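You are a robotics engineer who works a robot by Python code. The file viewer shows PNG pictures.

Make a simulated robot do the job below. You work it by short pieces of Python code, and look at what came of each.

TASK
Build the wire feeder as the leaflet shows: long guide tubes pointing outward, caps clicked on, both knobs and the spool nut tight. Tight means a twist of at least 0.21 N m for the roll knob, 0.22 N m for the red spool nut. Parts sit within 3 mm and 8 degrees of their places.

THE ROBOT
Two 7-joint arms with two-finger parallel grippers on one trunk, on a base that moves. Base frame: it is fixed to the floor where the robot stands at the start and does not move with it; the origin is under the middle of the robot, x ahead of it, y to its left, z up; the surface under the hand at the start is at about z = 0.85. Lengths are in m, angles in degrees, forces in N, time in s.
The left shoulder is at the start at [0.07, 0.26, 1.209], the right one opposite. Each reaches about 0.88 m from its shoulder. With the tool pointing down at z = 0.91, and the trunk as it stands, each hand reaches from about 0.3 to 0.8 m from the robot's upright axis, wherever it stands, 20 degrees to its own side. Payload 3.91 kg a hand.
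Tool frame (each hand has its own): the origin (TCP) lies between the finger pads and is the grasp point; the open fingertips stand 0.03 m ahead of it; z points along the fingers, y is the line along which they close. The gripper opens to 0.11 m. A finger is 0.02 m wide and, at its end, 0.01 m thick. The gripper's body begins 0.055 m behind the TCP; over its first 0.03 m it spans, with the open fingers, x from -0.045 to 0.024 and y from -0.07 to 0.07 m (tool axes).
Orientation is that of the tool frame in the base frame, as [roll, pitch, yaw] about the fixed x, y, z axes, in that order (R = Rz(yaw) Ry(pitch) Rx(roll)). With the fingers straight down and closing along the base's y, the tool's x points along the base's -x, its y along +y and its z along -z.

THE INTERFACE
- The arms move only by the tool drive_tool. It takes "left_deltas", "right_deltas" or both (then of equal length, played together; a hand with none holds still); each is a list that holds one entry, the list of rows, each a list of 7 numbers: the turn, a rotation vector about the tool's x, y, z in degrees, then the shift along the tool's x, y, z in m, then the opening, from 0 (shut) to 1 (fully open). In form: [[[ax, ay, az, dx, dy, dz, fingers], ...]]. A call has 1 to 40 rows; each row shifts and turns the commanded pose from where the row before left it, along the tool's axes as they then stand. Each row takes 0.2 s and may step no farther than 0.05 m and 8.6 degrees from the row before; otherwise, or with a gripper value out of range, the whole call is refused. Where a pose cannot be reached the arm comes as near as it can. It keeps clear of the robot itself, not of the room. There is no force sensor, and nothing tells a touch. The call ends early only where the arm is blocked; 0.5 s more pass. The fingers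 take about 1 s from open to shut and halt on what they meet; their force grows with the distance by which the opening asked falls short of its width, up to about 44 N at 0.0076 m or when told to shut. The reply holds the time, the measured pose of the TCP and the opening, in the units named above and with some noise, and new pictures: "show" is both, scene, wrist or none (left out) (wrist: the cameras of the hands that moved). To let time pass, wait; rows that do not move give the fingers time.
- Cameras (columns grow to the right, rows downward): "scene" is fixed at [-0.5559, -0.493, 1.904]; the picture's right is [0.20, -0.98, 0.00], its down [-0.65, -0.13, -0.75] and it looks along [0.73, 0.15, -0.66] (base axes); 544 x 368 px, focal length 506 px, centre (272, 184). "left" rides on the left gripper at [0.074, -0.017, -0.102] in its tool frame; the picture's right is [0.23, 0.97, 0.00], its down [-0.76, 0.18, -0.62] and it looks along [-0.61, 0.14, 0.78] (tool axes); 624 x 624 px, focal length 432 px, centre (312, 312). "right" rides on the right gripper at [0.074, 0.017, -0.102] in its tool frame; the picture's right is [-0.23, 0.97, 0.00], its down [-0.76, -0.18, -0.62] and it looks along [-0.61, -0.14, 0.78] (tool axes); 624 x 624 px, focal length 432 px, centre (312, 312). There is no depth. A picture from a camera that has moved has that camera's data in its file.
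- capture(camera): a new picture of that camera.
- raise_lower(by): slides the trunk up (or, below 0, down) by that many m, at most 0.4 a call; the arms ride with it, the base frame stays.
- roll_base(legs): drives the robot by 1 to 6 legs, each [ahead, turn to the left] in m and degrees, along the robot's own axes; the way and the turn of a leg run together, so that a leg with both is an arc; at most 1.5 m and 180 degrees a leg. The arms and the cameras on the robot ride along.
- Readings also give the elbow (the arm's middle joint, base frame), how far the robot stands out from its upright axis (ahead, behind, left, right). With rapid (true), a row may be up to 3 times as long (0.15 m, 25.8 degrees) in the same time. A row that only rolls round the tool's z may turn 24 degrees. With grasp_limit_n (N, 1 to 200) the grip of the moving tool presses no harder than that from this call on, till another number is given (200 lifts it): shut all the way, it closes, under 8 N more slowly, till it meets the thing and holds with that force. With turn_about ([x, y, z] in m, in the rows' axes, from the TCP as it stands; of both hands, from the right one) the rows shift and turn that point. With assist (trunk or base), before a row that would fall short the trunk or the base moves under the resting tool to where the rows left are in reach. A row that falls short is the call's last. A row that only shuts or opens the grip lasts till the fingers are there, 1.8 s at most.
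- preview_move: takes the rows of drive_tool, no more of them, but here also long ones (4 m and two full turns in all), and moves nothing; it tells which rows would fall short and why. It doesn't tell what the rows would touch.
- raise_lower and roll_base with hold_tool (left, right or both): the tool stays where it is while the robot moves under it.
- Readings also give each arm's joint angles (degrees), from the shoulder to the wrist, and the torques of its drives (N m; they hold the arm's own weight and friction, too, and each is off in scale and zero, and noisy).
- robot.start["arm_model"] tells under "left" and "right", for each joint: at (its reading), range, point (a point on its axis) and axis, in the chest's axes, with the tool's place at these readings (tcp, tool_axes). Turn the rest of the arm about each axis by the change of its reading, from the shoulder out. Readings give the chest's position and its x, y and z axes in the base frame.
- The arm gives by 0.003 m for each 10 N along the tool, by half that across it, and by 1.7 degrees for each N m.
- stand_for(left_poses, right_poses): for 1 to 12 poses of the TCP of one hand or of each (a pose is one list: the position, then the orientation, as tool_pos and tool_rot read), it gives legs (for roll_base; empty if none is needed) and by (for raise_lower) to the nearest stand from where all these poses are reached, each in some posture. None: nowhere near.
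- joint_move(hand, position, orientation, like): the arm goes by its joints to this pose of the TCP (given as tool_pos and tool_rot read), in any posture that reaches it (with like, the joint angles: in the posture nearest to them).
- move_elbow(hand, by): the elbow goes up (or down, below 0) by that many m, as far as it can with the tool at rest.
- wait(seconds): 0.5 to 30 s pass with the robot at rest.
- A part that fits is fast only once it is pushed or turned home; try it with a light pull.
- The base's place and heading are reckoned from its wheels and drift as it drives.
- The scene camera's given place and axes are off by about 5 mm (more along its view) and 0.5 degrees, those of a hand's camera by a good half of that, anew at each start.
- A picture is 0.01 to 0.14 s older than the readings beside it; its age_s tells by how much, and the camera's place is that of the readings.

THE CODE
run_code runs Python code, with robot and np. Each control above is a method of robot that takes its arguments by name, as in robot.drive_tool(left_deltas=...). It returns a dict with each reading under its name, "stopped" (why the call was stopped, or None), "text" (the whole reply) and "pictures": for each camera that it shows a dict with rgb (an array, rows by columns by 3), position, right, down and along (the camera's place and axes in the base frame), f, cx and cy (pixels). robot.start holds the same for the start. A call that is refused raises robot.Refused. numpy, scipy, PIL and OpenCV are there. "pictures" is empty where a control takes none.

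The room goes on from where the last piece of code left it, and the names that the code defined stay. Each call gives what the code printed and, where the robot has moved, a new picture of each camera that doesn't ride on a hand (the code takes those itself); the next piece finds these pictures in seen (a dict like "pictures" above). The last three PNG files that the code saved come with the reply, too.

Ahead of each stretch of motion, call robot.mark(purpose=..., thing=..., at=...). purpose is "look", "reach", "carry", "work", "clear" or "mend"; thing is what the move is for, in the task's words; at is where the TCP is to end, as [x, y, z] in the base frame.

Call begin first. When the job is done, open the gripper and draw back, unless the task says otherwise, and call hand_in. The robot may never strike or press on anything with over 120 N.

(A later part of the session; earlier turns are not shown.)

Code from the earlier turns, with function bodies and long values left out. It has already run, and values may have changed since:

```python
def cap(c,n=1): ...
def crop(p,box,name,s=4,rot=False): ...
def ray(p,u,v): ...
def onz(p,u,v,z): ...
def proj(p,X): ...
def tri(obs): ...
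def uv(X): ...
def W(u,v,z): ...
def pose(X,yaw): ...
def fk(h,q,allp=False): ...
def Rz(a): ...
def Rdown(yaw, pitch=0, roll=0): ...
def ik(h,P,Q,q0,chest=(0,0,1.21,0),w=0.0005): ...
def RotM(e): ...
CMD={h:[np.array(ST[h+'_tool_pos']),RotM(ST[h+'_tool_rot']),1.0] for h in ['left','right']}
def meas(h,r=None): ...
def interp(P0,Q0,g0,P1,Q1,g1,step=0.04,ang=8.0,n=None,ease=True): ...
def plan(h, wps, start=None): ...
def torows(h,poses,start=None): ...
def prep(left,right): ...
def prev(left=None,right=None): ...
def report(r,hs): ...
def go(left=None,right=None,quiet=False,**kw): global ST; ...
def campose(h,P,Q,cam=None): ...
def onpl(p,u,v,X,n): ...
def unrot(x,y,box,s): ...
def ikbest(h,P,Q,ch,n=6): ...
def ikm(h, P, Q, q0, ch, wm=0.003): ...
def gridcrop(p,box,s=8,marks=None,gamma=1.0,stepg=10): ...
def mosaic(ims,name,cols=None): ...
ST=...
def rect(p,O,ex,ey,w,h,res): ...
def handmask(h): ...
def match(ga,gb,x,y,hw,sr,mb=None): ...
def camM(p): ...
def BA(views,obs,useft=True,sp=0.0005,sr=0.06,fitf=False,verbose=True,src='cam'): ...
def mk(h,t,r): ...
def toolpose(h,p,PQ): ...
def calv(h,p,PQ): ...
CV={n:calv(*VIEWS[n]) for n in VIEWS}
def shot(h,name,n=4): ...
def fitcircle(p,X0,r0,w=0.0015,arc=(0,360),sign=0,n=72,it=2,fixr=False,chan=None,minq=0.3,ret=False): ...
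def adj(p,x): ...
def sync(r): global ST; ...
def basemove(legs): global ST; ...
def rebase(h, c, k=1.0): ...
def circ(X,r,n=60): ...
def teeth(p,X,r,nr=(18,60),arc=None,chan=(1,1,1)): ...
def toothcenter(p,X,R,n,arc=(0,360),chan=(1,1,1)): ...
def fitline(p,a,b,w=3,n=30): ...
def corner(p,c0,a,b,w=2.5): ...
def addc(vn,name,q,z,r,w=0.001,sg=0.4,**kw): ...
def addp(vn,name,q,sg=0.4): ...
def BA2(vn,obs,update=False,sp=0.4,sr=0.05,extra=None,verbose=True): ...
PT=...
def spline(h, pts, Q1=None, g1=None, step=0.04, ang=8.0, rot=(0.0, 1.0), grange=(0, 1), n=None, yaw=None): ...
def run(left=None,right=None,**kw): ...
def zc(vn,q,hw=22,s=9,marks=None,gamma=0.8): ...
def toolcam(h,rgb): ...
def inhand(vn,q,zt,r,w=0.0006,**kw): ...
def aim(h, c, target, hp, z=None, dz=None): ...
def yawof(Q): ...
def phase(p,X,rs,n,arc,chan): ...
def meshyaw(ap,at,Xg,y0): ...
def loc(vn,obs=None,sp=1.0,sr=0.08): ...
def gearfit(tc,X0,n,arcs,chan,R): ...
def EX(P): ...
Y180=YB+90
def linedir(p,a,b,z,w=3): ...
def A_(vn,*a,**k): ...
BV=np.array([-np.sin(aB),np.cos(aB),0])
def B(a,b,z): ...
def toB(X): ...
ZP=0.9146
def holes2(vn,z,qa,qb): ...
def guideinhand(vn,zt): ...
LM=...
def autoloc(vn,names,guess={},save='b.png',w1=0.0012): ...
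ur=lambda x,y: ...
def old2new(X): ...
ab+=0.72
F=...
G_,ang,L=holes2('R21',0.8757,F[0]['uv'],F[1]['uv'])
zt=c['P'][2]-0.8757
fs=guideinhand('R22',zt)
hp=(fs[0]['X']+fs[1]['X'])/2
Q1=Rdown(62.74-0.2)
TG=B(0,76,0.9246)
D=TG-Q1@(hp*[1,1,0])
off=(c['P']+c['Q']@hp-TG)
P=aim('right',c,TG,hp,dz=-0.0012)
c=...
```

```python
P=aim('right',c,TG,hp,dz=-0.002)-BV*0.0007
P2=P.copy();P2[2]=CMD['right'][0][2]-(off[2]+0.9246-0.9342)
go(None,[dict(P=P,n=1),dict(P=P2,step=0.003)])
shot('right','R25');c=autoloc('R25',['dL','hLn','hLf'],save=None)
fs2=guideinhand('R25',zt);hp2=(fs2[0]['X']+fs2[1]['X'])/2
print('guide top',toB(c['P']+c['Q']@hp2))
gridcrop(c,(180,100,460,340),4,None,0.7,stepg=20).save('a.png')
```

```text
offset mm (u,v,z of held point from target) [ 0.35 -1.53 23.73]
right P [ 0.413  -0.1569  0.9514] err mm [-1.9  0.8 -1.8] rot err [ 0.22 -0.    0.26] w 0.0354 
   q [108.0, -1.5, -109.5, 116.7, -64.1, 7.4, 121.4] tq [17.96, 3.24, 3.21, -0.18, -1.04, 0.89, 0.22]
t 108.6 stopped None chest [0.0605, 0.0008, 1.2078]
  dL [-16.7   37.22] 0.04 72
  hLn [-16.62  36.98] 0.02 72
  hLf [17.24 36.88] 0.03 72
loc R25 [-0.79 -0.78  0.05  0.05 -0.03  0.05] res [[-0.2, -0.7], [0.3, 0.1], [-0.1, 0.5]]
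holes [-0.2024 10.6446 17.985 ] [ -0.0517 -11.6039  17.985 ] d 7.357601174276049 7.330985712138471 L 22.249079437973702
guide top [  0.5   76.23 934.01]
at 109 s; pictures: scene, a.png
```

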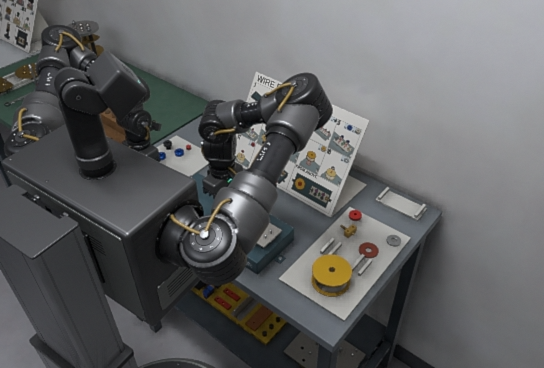

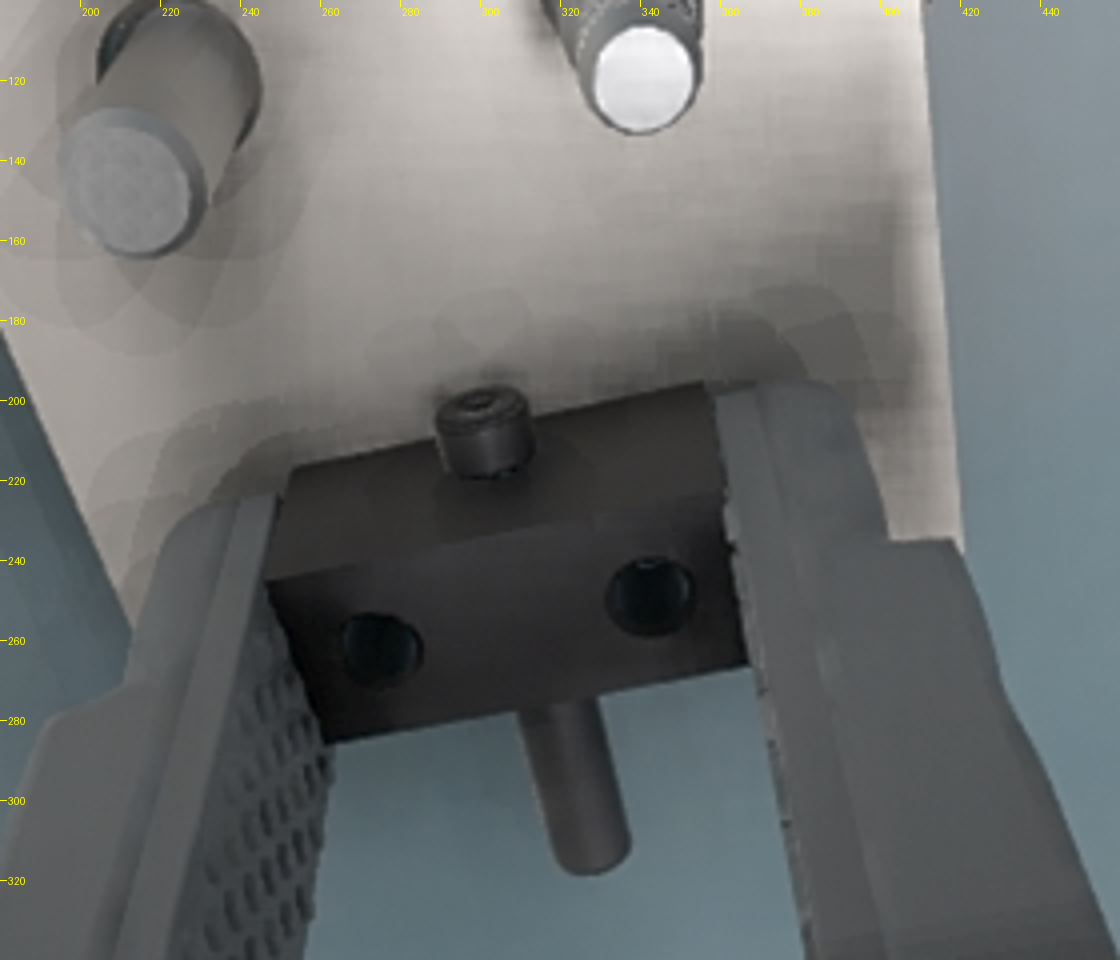

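```python
robot.mark(purpose='clear',thing='the black guide',at=(CMD['right'][0]+[0,0,0.05]).tolist())
go(None,[dict(g=0.42,n=1)],quiet=True)
c=shot('right','R26',2);rebase('right',c)
Gb=W(0.633,-0.2322,0.8757)
robot.mark(purpose='reach',thing='the brass guide',at=[Gb[0],Gb[1],0.893])
P=CMD['right'][0]
run(None,spline('right',[P+[0,0,0.08],W(0.53,-0.17,1.02),[Gb[0],Gb[1],0.99],[Gb[0],Gb[1],0.925]],Rdown(ab+90),g1=0.46,rot=(0.2,1),grange=(0.3,0.8)))
c=shot('right','R27')
gridcrop(c,(0,0,624,420),2.4,[proj(c,Gb)],0.8,stepg=50).save('b.png')
```

```text
13 rows: every row is in reach
right P [ 0.4501 -0.5038  0.9266] err mm [ 0.2 -1.6  1.6] rot err [0.  0.  0.2] w 0.0508 
   q [106.1, 35.1, -124.2, 94.1, -64.4, 11.4, 69.1] tq [20.58, -2.05, 4.9, -1.39, -0.11, 0.35, 0.15]
t 112.6 stopped None chest [0.061, -0.0002, 1.2121]
at 113 s; pictures: scene, b.png
```

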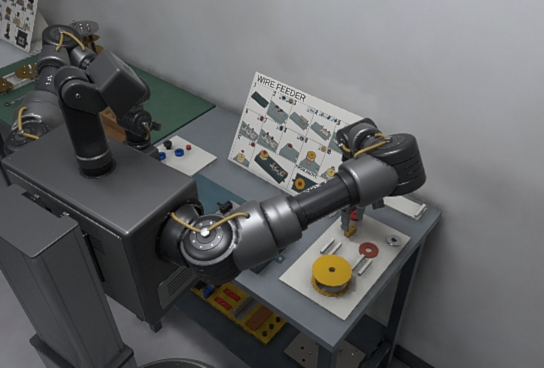

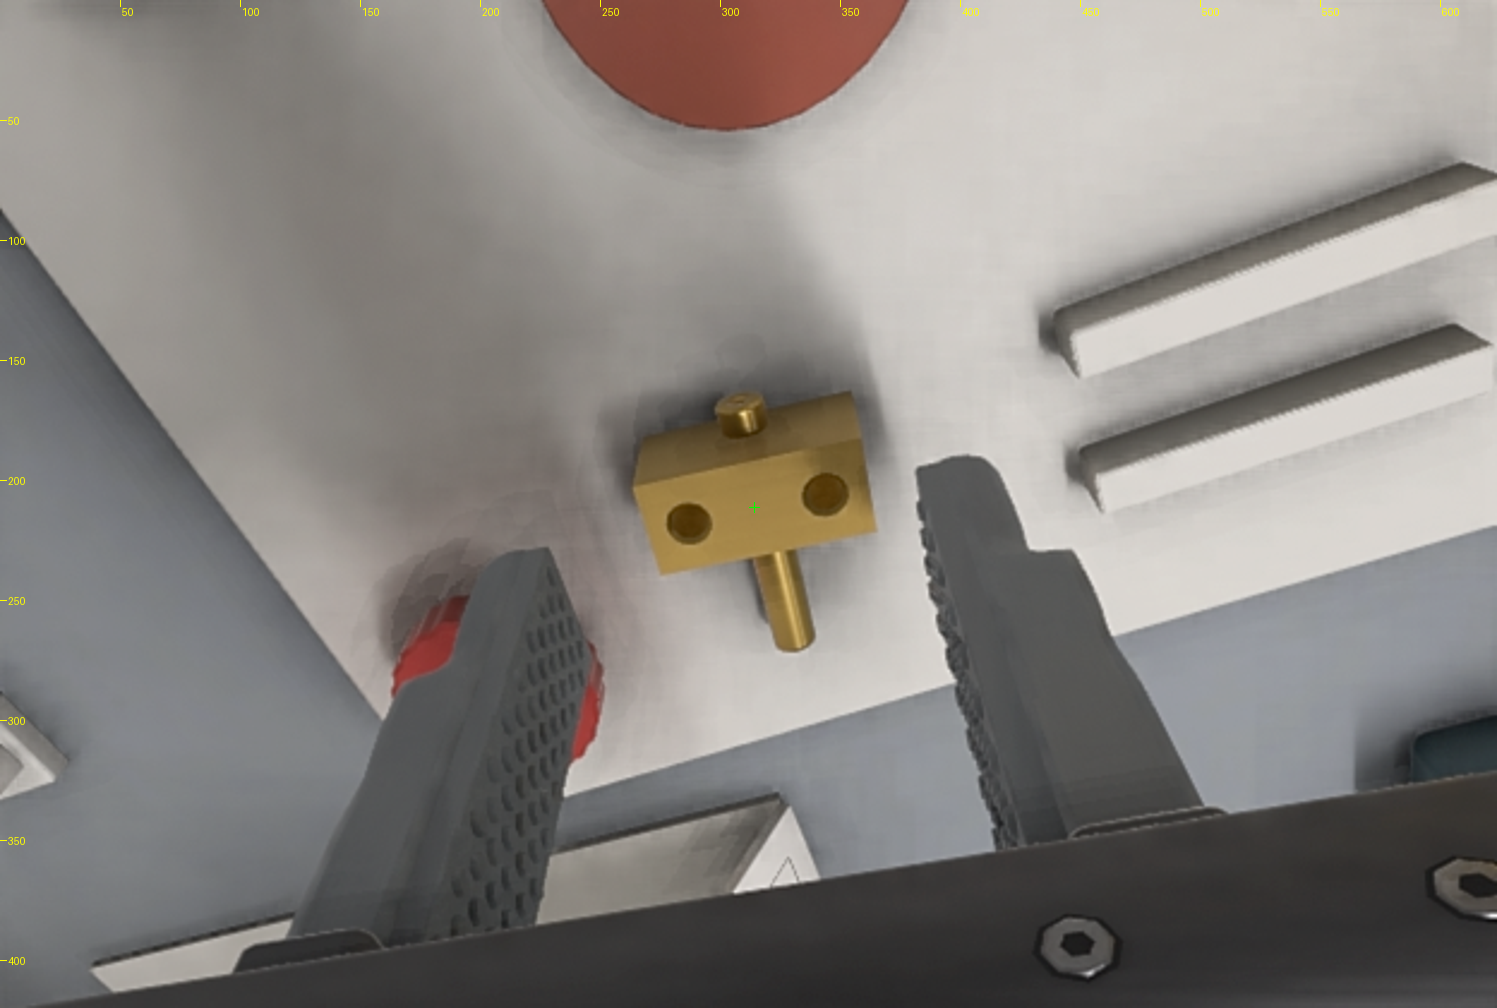

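```python
F=[addc('R27','brN',(343.7,206),0.8757,0.0036,0.0005,sign=1),addc('R27','brF',(287.2,218),0.8757,0.0036,0.0005,sign=1)]
G_,ang,L=holes2('R27',0.8757,F[0]['uv'],F[1]['uv']);print(uv(G_),ang,L)
rebase('right',c)
go(None,[dict(P=[G_[0],G_[1],0.8925],Q=Rdown(ang+90-0.15),g=0.43,step=0.014)],quiet=True)
go(None,[dict(g=0.0,n=1)])
c=shot('right','R28');print(uv(c['P']))
zt=c['P'][2]-0.8757
fs=guideinhand('R28',zt)
gridcrop(c,(200,170,440,350),3,[f['E'] for f in fs],0.7,stepg=20).save('c.png')
hp=(fs[0]['X']+fs[1]['X'])/2
if 0.033<ST['right_width']<0.037:
    rebase('right',c);Q1=Rdown(242.74-0.2);TG=B(0,-76,0.9246);D=TG-Q1@(hp*[1,1,0])
    robot.mark(purpose='carry',thing='the brass guide',at=[D[0],D[1],0.952])
    P=CMD['right'][0]
    pth=spline('right',[P+[0,0,0.10],W(0.52,-0.17,1.01),[D[0],D[1],1.01],[D[0],D[1],0.9685]],yaw=242.54-yawof(CMD['right'][1]),rot=(0.14,0.94),ang=8.4)
    print([ (uv(p+q@np.array([0.09,0.017,-0.102])).round(2).tolist()) for p,q,g in pth[::4]])
    run(None,pth)
    c=shot('right','R29')
    c=autoloc('R29',['dR','hRn','hRf'])
    gridcrop(c,(100,0,520,400),3.4,[proj(c,B(s,-76,0.9246)) for s in (-11,11)],0.8,stepg=20).save('a.png')
    print(yawof(c['Q']));P=aim('right',c,TG,hp)
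```

```text
R27 brN [ 0.6218 -0.2304  0.8757] d 7.24 mad 0.04 72
R27 brF [ 0.6436 -0.2328  0.8757] d 7.22 mad 0.03 72
[ 0.6327 -0.2316  0.8757] -34.2070514449643 0.022009293655200584
right P [ 0.4492 -0.4998  0.8924] err mm [-0.7  1.7 -0.1] rot err [0.   0.   0.26] w 0.0355 
   q [102.6, 34.2, -125.7, 93.2, -61.0, 9.0, 69.4] tq [21.41, -1.18, 4.57, -2.38, -0.11, 0.37, 0.19]
t 115.0 stopped None chest [0.0609, -0.0003, 1.2123]
[ 0.6315 -0.2309  0.8926]
holes [ 0.4697 10.67   16.9434] [  0.5005 -11.3802  16.9434] d 7.3062510249582155 7.254136571992403 L 22.050265984143067
[[0.6, -0.32, 1.0], [0.62, -0.32, 1.05], [0.65, -0.3, 1.09], [0.64, -0.25, 1.1], [0.62, -0.17, 1.11], [0.57, -0.09, 1.11], [0.49, -0.02, 1.11], [0.46, -0.01, 1.07]]
29 rows: every row is in reach
right P [ 0.3435 -0.2927  0.9675] err mm [ 0.6  0.1 -1. ] rot err [0.09 0.18 0.16] w 0.0355 
   q [114.1, 20.4, -117.5, 136.0, -61.1, 3.1, -64.5] tq [17.66, 0.03, 3.65, -0.89, 0.01, 0.34, 0.27]
t 121.1 stopped None chest [0.0609, -0.0013, 1.21]
  dR [-17.21 -35.39] 0.03 68
  hRn [-17.47 -36.03] 0.02 72
  hRf [ 16.57 -36.09] 0.02 72
loc R29 [ 0.42 -0.26  0.19  0.05 -0.03  0.04] res [[0.0, 2.1], [0.1, -0.3], [-0.2, -0.3]]
-117.22964714679918
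offset mm (u,v,z of held point from target) [ 1.01  1.05 25.9 ]
at 121 s; pictures: scene, c.png, b.png, a.png
```

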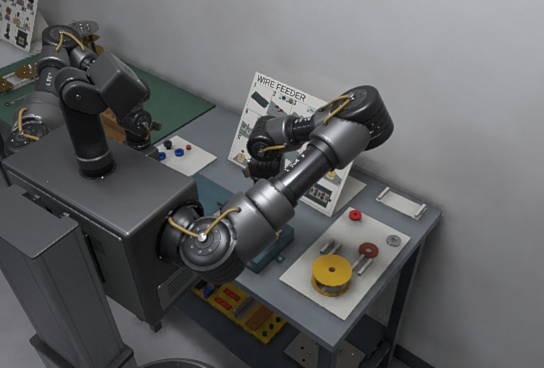

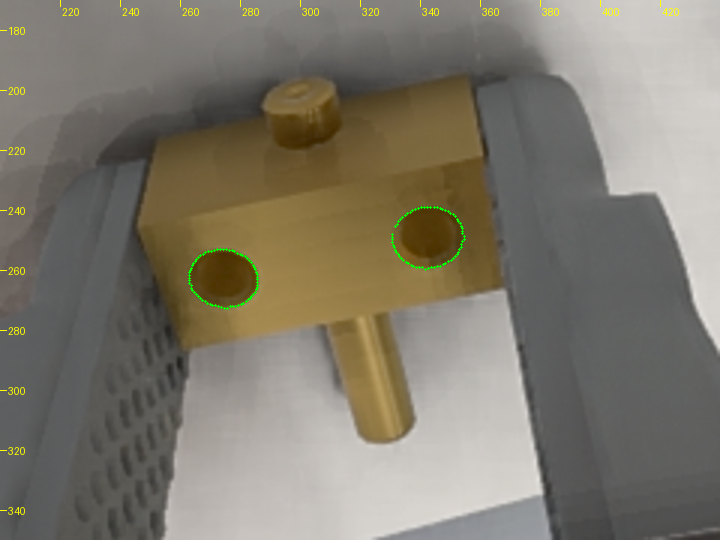

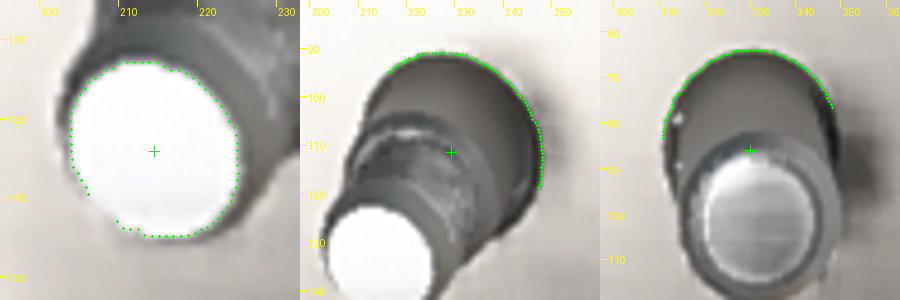

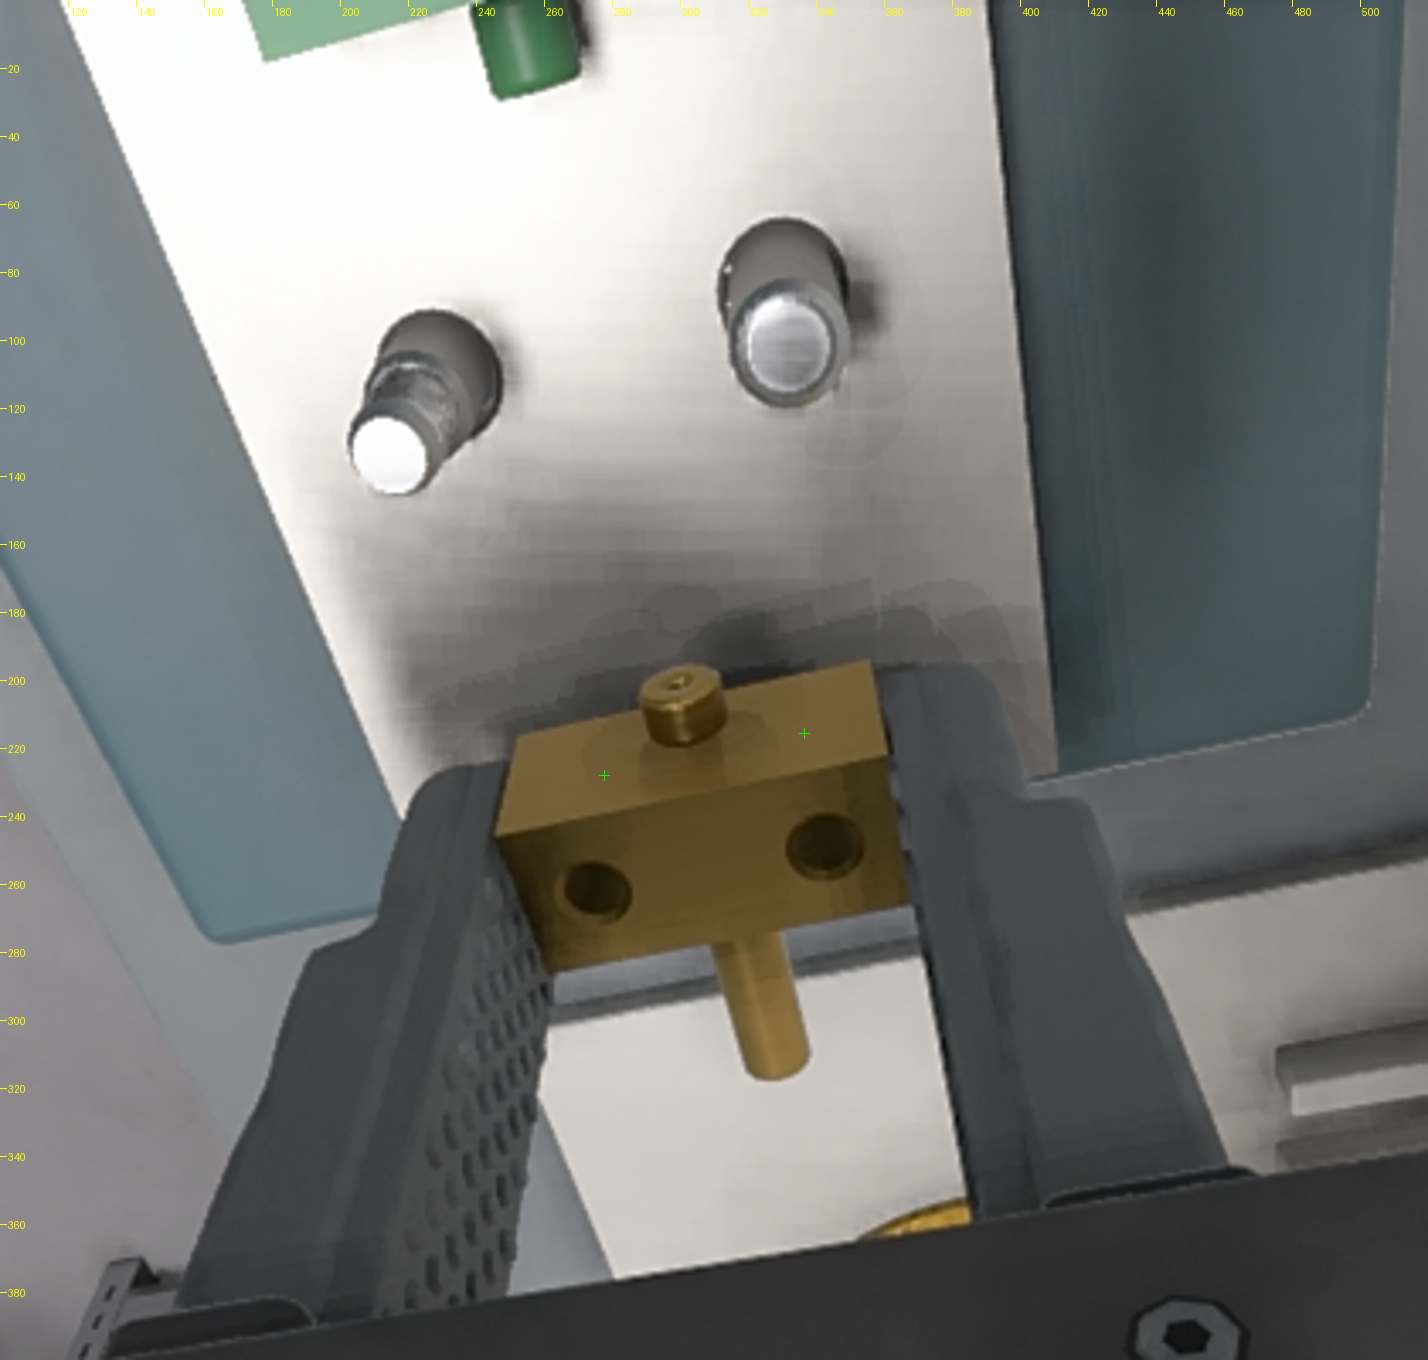

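```python
P=aim('right',c,TG,hp,dz=-0.0035)
go(None,[dict(P=P,n=2)],quiet=True)
shot('right','R30');c=autoloc('R30',['dR','hRn','hRf'],save=None)
off=(c['P']+c['Q']@hp-TG);print(yawof(c['Q']))
P=aim('right',c,TG,hp,dz=-0.0015)
if np.linalg.norm(off[:2])<0.0016:
    P2=P.copy();P2[2]=CMD['right'][0][2]-(off[2]+0.9246-0.9344)
    go(None,[dict(P=P,n=1),dict(P=P2,step=0.003)])
    shot('right','R31');c=autoloc('R31',['dR','hRn','hRf'],save=None)
    fs2=guideinhand('R31',zt);hp2=(fs2[0]['X']+fs2[1]['X'])/2
    print('guide top',toB(c['P']+c['Q']@hp2))
gridcrop(c,(180,100,460,340),4,None,0.7,stepg=20).save('a.png')
```

```text
offset mm (u,v,z of held point from target) [ 1.01  1.05 25.9 ]
  dR [-17.34 -36.33] 0.04 71
  hRn [-17.5  -36.91] 0.03 72
  hRf [ 16.62 -36.94] 0.02 72
loc R30 [ 0.74  0.44 -0.23  0.07 -0.02  0.04] res [[0.1, 1.8], [0.0, -0.3], [-0.2, -0.3]]
-117.24987541777112
offset mm (u,v,z of held point from target) [ 0.22  0.54 22.66]
right P [ 0.3419 -0.2934  0.9496] err mm [ 0.8  0.3 -2.5] rot err [-0.04  0.13  0.16] w 0.0355 
   q [112.1, 19.7, -119.6, 135.7, -60.1, 0.0, -64.9] tq [17.22, 0.32, 3.55, -0.72, -0.01, 0.37, 0.18]
t 123.4 stopped None chest [0.0612, 0.0003, 1.2113]
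  dR [-16.86 -35.11] 0.04 64
  hRn [-17.33 -35.71] 0.03 71
  hRf [ 16.56 -35.79] 0.02 72
loc R31 [ 0.38 -0.32  1.12  0.04 -0.05  0.05] res [[-0.2, 2.1], [0.5, -0.3], [-0.1, -0.3]]
holes [ 0.4814 10.6626 16.9434] [  0.3248 -11.0729  16.9434] d 7.286030046632108 6.686791581415325 L 21.736054976280304
guide top [  0.13 -76.35 934.79]
at 123 s; pictures: scene, a.png
```

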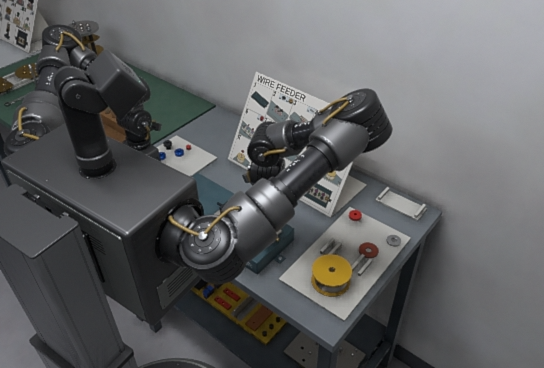

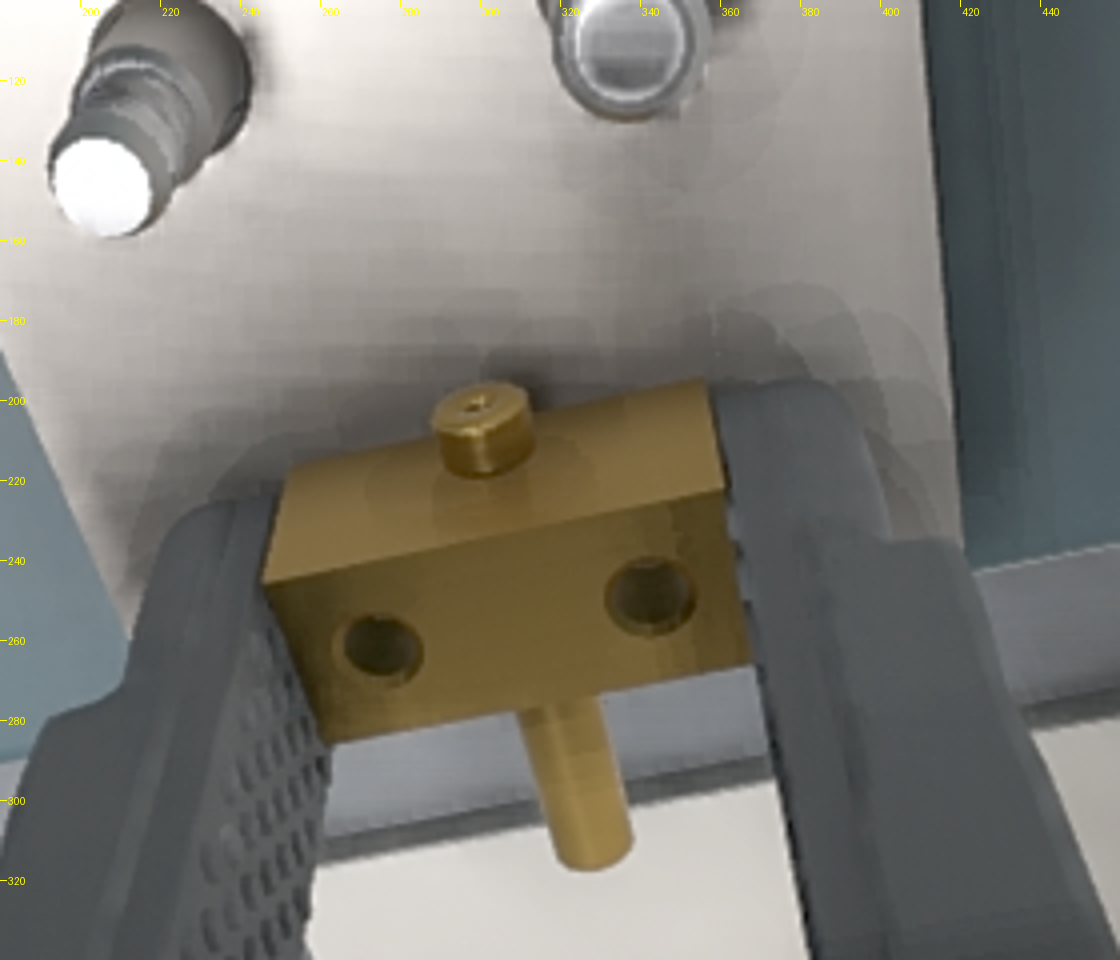

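```python
robot.mark(purpose='clear',thing='the brass guide',at=(CMD['right'][0]+[0,0,0.05]).tolist())
go(None,[dict(g=0.42,n=1)],quiet=True)
c=shot('right','R32',2);rebase('right',c)
RW=W(0.6115,-0.3055,0.859)
cl=shot('left','L25')
f=addc('L25','rA',(314.5,207),0.870,0.0056,0.0007);G_=f['X']
fo=fitcircle(cl,G_,0.0157,0.001,arc=(80,220));print('outer',uv(fo['X']),fo['r']*2e3)
rebase('left',cl)
P=CMD['right'][0]
robot.mark(purpose='reach',thing='a grey roll',at=[G_[0],G_[1],0.891])
pr=spline('right',[P+[0,0,0.07],W(0.53,-0.22,1.0),[RW[0],RW[1],0.98],[RW[0],RW[1],0.93]],Rdown(Y180),g1=0.64,rot=(0.15,1),grange=(0.3,0.8))
pl=plan('left',[dict(n=len(pr)-4),dict(P=[G_[0],G_[1],0.891],g=0.39,step=0.012)])
run(pl,pr)
shot('right','R33')
go([dict(g=0.0,n=1)])
c=shot('left','L26');print(uv(c['P']))
zt=c['P'][2]-0.870
fh=inhand('L26',(302,256),zt,0.0056,0.0012)
gridcrop(c,(220,170,390,320),6,[fh['E']],0.8,stepg=20).save('a.png')
gridcrop(CV['R33'],(0,0,624,420),2,[proj(CV['R33'],RW)],0.8,stepg=50).save('b.png')
```

```text
L25 rA [0.3966 0.3444 0.87  ] d 11.59 mad 0.08 65
outer [0.3974 0.3444 0.87  ] 32.41967916020254
15 rows: every row is in reach
left P [0.5101 0.1144 0.8897] err mm [-1.7 -3.5 -1.3] rot err [-0.13 -0.04  0.08] w 0.0434 
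   q [99.8, 42.3, -119.9, 135.2, -68.1, -10.9, -5.7] tq [20.47, -0.98, 4.79, 1.47, -0.01, -0.02, -0.06]
right P [ 0.3962 -0.5581  0.9316] err mm [-0.3 -1.3  1.6] rot err [-0.13 -0.04  0.28] w 0.0694 
   q [108.7, 45.6, -126.0, 98.4, -66.1, 9.6, -35.0] tq [20.13, -2.95, 4.62, -1.48, -0.04, 0.32, 0.11]
t 127.7 stopped None chest [0.0605, 0.0003, 1.2111]
left P [0.5106 0.1141 0.8893] err mm [-1.2 -3.8 -1.7] rot err [-0.22  0.    0.08] w 0.0319 
   q [99.8, 42.3, -119.8, 135.0, -68.1, -10.9, -5.8] tq [21.22, -1.43, 4.77, 1.35, -0.11, 0.04, -0.04]
t 129.1 stopped None chest [0.0606, 0.0002, 1.2111]
[0.3972 0.3404 0.8897]
in hand [-0.74  0.32 19.74] d 11.63 mad 0.07 60
at 129 s; pictures: scene, a.png, b.png
```

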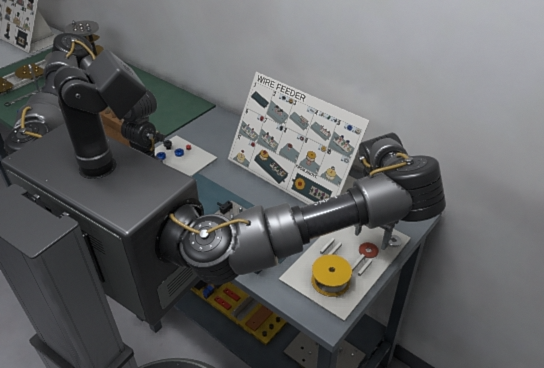

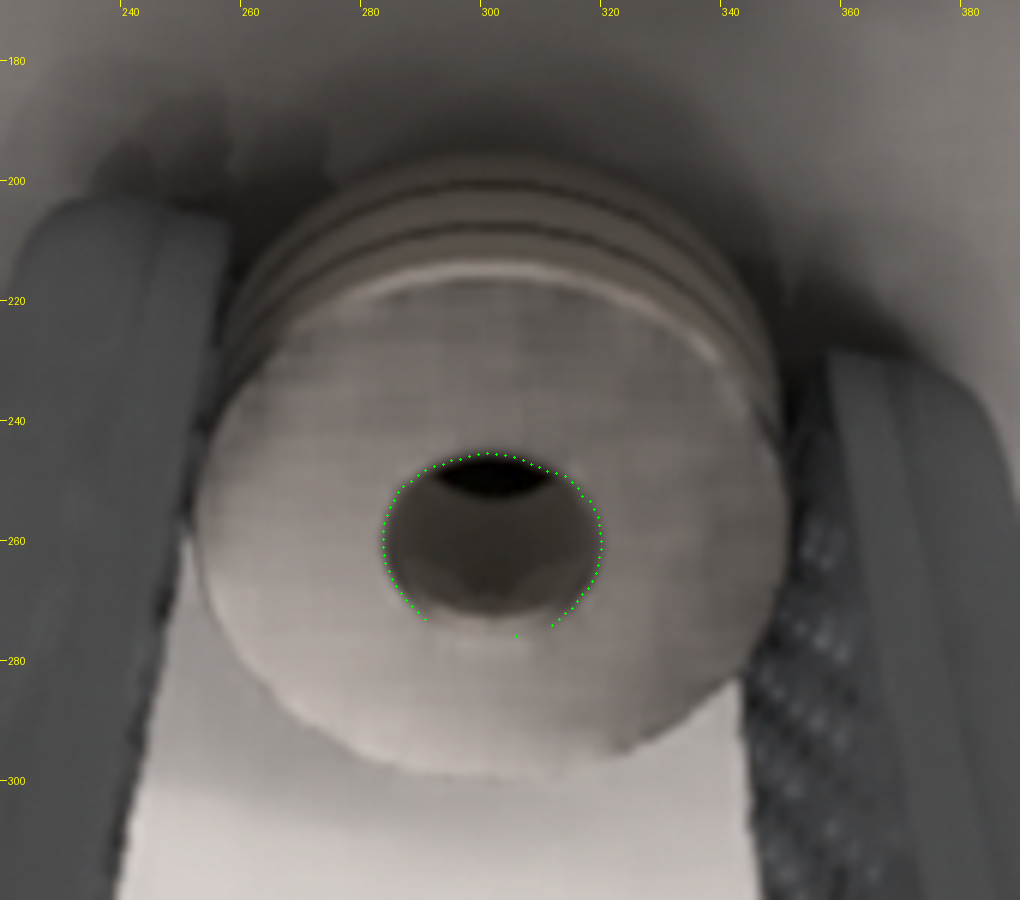

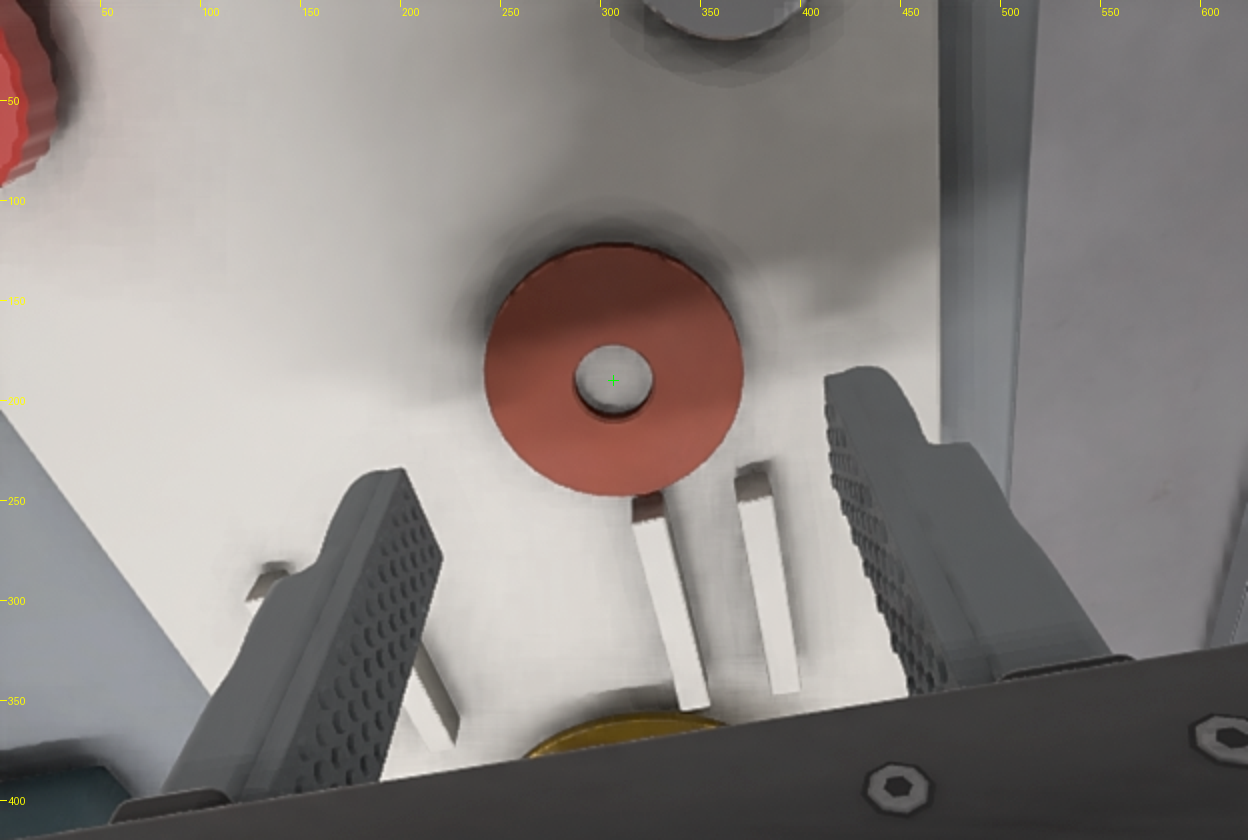

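```python
for k,b in dict(C=0,L=76,R=-76).items():
    for s,a in dict(n=-11,f=11).items():
        PT['g'+k+s]=B(a,b-0.4,0.9346);LM['g'+k+s]=(0.0036,2,0.6)
for k,(a,b) in dict(hRn=(-17,-36.4),hRf=(17,-36.4),hLn=(-17,35.6),hLf=(17,35.6)).items(): PT[k]=B(a,b,ZP)
def psi(x): return 62.74-90+x
def carry(h,hp,TG,yaw,zpre,thing,zend,lift=0.11,via=None,zc=1.03):
    Q1=Rdown(yaw-0.15);D=TG-Q1@(hp*[1,1,0]);P=CMD[h][0]
    robot.mark(purpose='carry',thing=thing,at=[D[0],D[1],zend])
    pth=spline(h,[P+[0,0,lift]]+(via or [])+[[D[0],D[1],zc],[D[0],D[1],zpre]],Q1,rot=(0.1,0.9))
    run(*((pth,None) if h=='left' else (None,pth)))
hp=fh['X'];TG=PT['dL']
rebase('left',c)
carry('left',hp,TG,psi(150),0.9417+0.006+zt+0.014,'a grey roll',0.949,lift=0.125,via=[W(0.42,0.19,1.03)])
c=shot('left','L27')
gridcrop(c,(0,0,624,420),2.8,[proj(c,PT[k]) for k in LM],0.7,stepg=50).save('a.png')
```

```text
13 rows: every row is in reach
left P [ 0.38   -0.1844  0.9817] err mm [0.3 0.9 0.3] rot err [-0.08 -0.05  0.21] w 0.0319 
   q [111.5, -9.4, -105.0, 112.0, -64.9, 12.7, -3.1] tq [22.2, 2.36, 6.22, -1.2, -0.07, -0.02, 0.0]
t 132.2 stopped None chest [0.0618, 0.0002, 1.2093]
at 132 s; pictures: scene, a.png
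```

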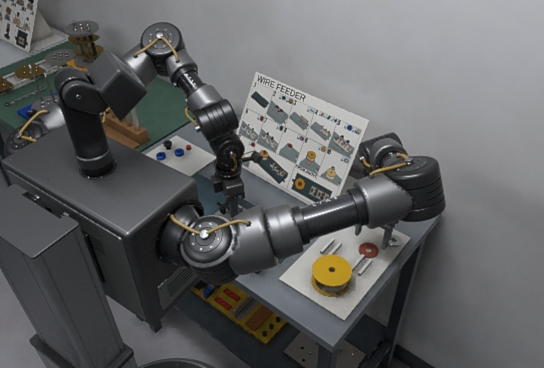

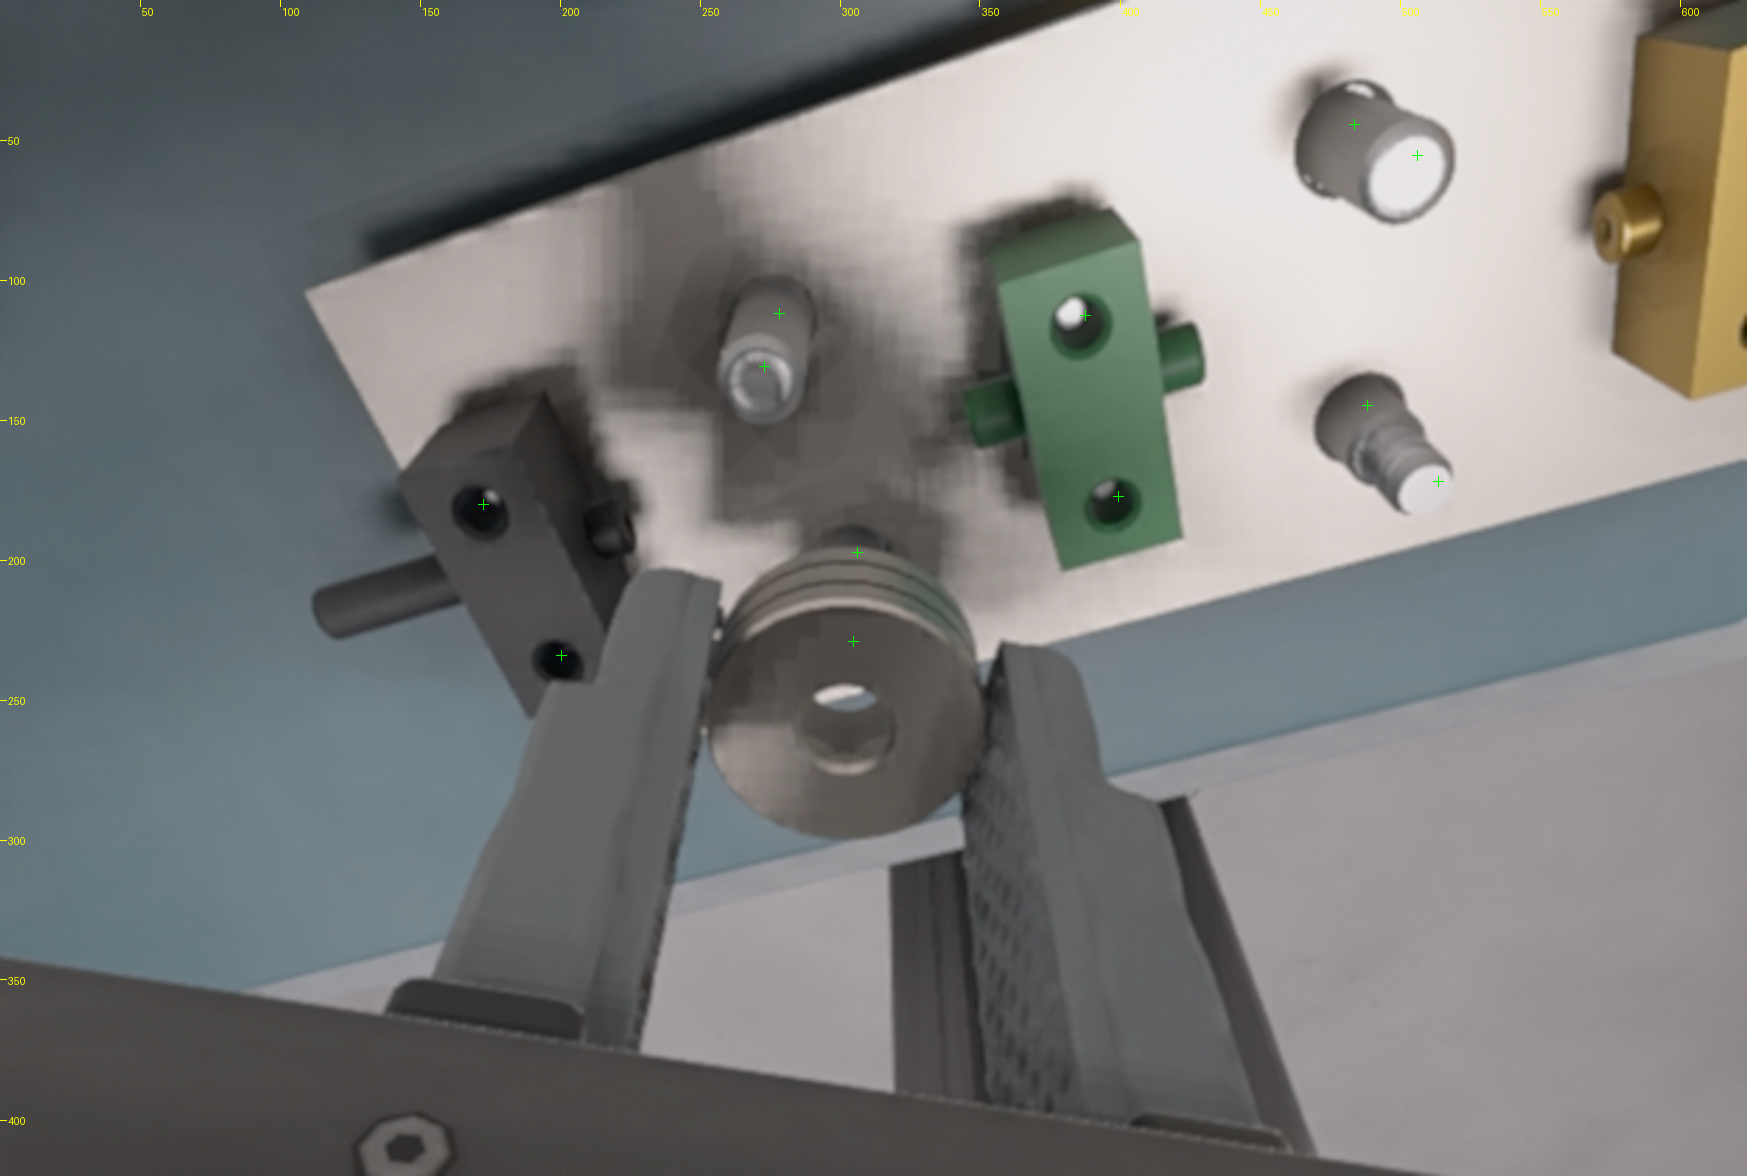

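```python
LM['iL']=(0.0036,0,0.5);LM['iR']=(0.0036,0,0.5)
c=autoloc('L27',['iL','iR','dR','gCn','gCf','gLf'])
P=aim('left',c,TG,hp)
```

```text
iL [15.19 36.99] 0.05 56
  iR [ 15.38 -34.9 ] 0.14 71
  dR [-17.73 -34.58] 0.03 47
  gCn [-12.03   0.48] 0.03 72
  gCf [9.95 0.37] 0.03 72
  gLf [10.01 76.54] 0.04 66
loc L27 [ 0.86 -1.49  0.94 -0.02  0.03  0.01] res [[-0.1, -2.1], [-0.6, -1.4], [0.4, 0.5], [-0.5, 0.1], [-0.7, 0.6], [1.2, 0.1]]
offset mm (u,v,z of held point from target) [ 1.23 -0.19 21.89]
at 132 s; pictures: b.png
```

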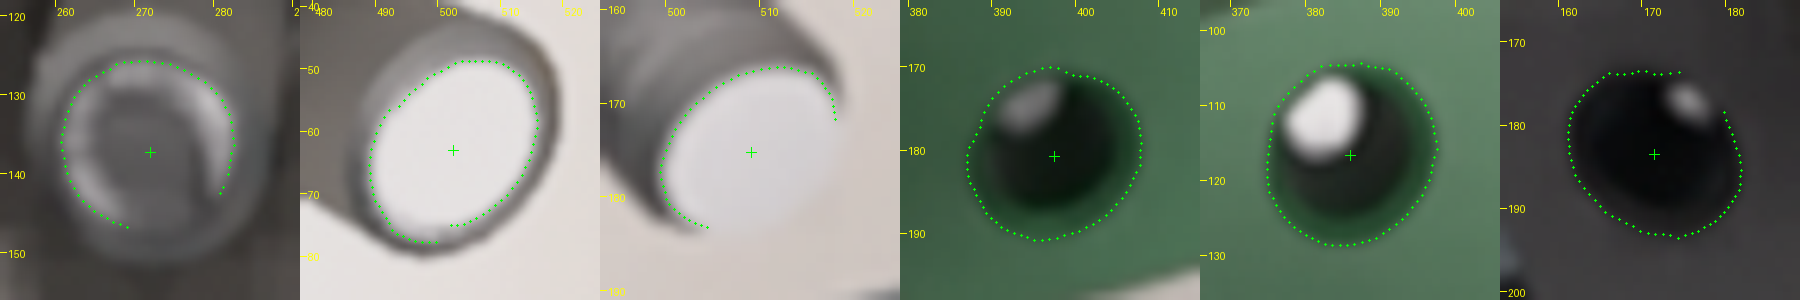

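```python
def insert(h,c,TG,hp,ztop_end,first=0.003,step=0.005,bias=np.zeros(3),**kw):
    cur=c['P']+c['Q']@hp
    P=aim(h,c,TG,hp,dz=-first)+bias;P2=P.copy();P2[2]=CMD[h][0][2]-(cur[2]-ztop_end)
    w=[dict(P=P,n=2),dict(P=P2,step=step)]
    return go(*((w,None) if h=='left' else (None,w)),**kw)
insert('left',c,TG,hp,ZP+0.0142)
shot('left','L28');c=autoloc('L28',['iL','dR','gCn','gCf','gLf'],save=None)
fh=inhand('L28',(302,260),zt,0.0058,0.0005,arc=(-70,70),fixr=True);print('roll top',toB(c['P']+c['Q']@hp))
gridcrop(c,(140,110,470,350),4.5,None,0.7,stepg=20).save('a.png')
```

```text
offset mm (u,v,z of held point from target) [ 1.23 -0.19 21.89]
left P [ 0.3793 -0.1839  0.9486] err mm [0.6 0.7 1.9] rot err [-0.08 -0.05  0.11] w 0.0319 
   q [107.5, -10.5, -108.1, 111.2, -64.1, 8.6, -3.7] tq [21.11, 1.36, 5.34, -1.66, -0.01, -0.13, -0.06]
t 134.5 stopped None chest [0.0618, 0.0003, 1.2093]
  iL [16.08 36.9 ] 0.03 47
  dR [-17.38 -34.82] 0.03 47
  gCn [-11.77   0.2 ] 0.04 65
  gCf [10.31  0.12] 0.02 72
  gLf [10.37 76.46] 0.04 60
loc L28 [ 0.34 -1.15  0.42 -0.04  0.04 -0.02] res [[0.0, -0.9], [0.3, 0.2], [-1.3, -0.4], [-1.7, 0.3], [0.7, 0.0]]
in hand [-0.23  0.28 19.74] d 11.6 mad 0.08 46
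roll top [-17.07  36.1  929.47]
at 135 s; pictures: scene, a.png
```

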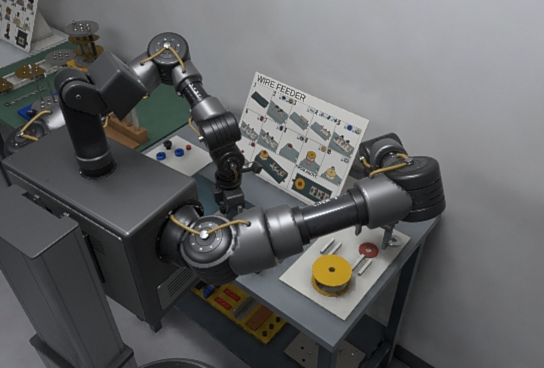

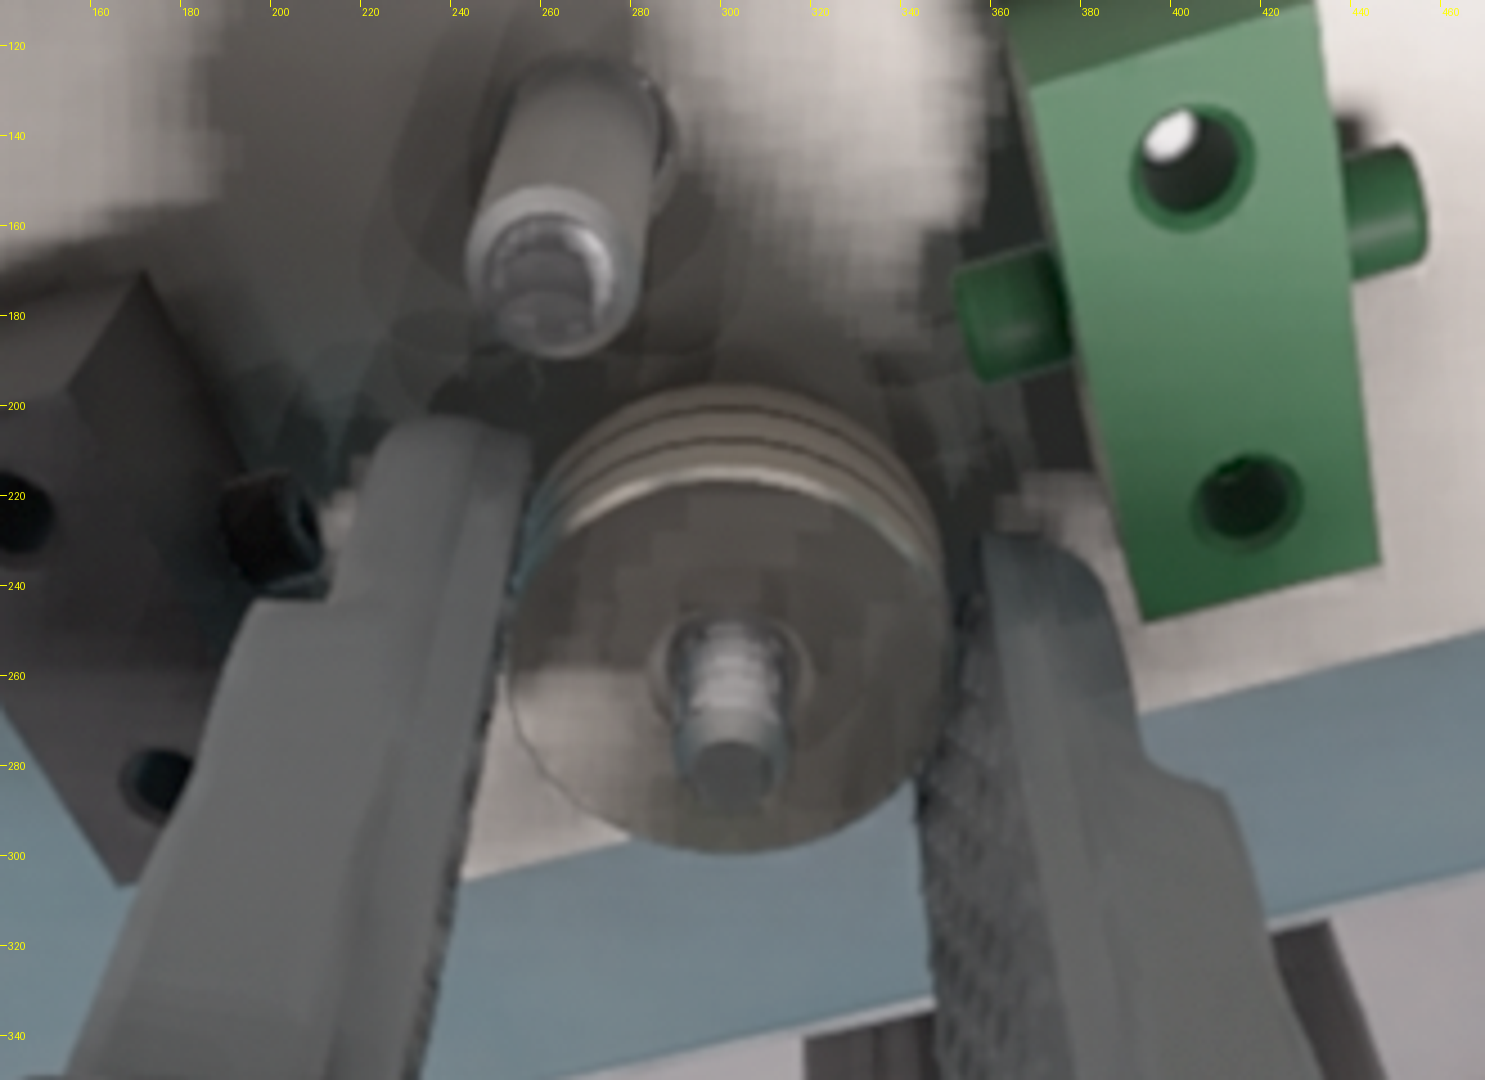

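```python
def release(h,g,thing,up=0.06):
    robot.mark(purpose='clear',thing=thing,at=(CMD[h][0]+[0,0,up]).tolist())
    w=[dict(g=g,n=1)];go(*((w,None) if h=='left' else (None,w)),quiet=True)
def hover(h,G_,yaw,z,g,thing,zg,via=None,lift=0.09,zc=1.0):
    P=CMD[h][0];robot.mark(purpose='reach',thing=thing,at=[G_[0],G_[1],zg])
    pth=spline(h,[P+[0,0,lift]]+(via or [])+[[G_[0],G_[1],zc],[G_[0],G_[1],z]],Rdown(yaw),g1=g,rot=(0.2,0.92),grange=(0.3,0.8))
    run(*((pth,None) if h=='left' else (None,pth)))
PT['rB']=addc('L25','rB',(17,185),0.870,0.0056,0.001)['X']
print('knobA',[uv(x) if i==0 else x for i,x in enumerate(tri([(CV['L25'],399.5,60),(CV['L3'],427.3,219)]))])
print('capA',[uv(x) if i==0 else x for i,x in enumerate(tri([(CV['L25'],236,37),(CV['L19'],343.5,325.5),(CV['L13'],44.5,218)]))])
print('capB',uv(onz(CV['L4'],272,340,0.871)),'knobB',uv(onz(CV['L3'],222.3,335.3,0.88)))
release('left',0.34,'a grey roll')
c=shot('left','L29',2);rebase('left',c,0.7)
hover('left',PT['rB'],psi(210),0.925,0.44,'the second grey roll',0.891,via=[W(0.41,0.2,1.035)])
c=shot('left','L30')
gridcrop(c,(0,0,624,420),2,[proj(c,PT['rB'])],0.8,stepg=50).save('a.png')
gridcrop(CV['L29'],(140,110,470,350),2.5,None,0.7,stepg=20).save('b.png')
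```

```text
L25 rB [0.379  0.4548 0.87  ] d 11.71 mad 0.04 53
knobA [array([0.4531, 0.3331, 0.8813]), [array([-0.1, -1.1]), array([0.5, 0. ])]]
capA [array([0.4454, 0.3815, 0.8675]), [array([ 0.6, -1. ]), array([-0.5,  0.1]), array([-0.4,  0.1])]]
capB [0.6117 0.4016 0.871 ] knobB [0.5685 0.4615 0.88  ]
16 rows: every row is in reach
left P [0.5462 0.2209 0.9262] err mm [-2.  -2.7  1.2] rot err [ 0.   -0.1   0.06] w 0.0487 
   q [112.6, 63.1, -126.0, 133.9, -71.8, -3.6, 2.6] tq [17.09, -3.76, 5.49, 1.4, -0.14, 0.08, 0.08]
t 139.1 stopped None chest [0.062, 0.0006, 1.209]
at 139 s; pictures: scene, a.png, b.png
```

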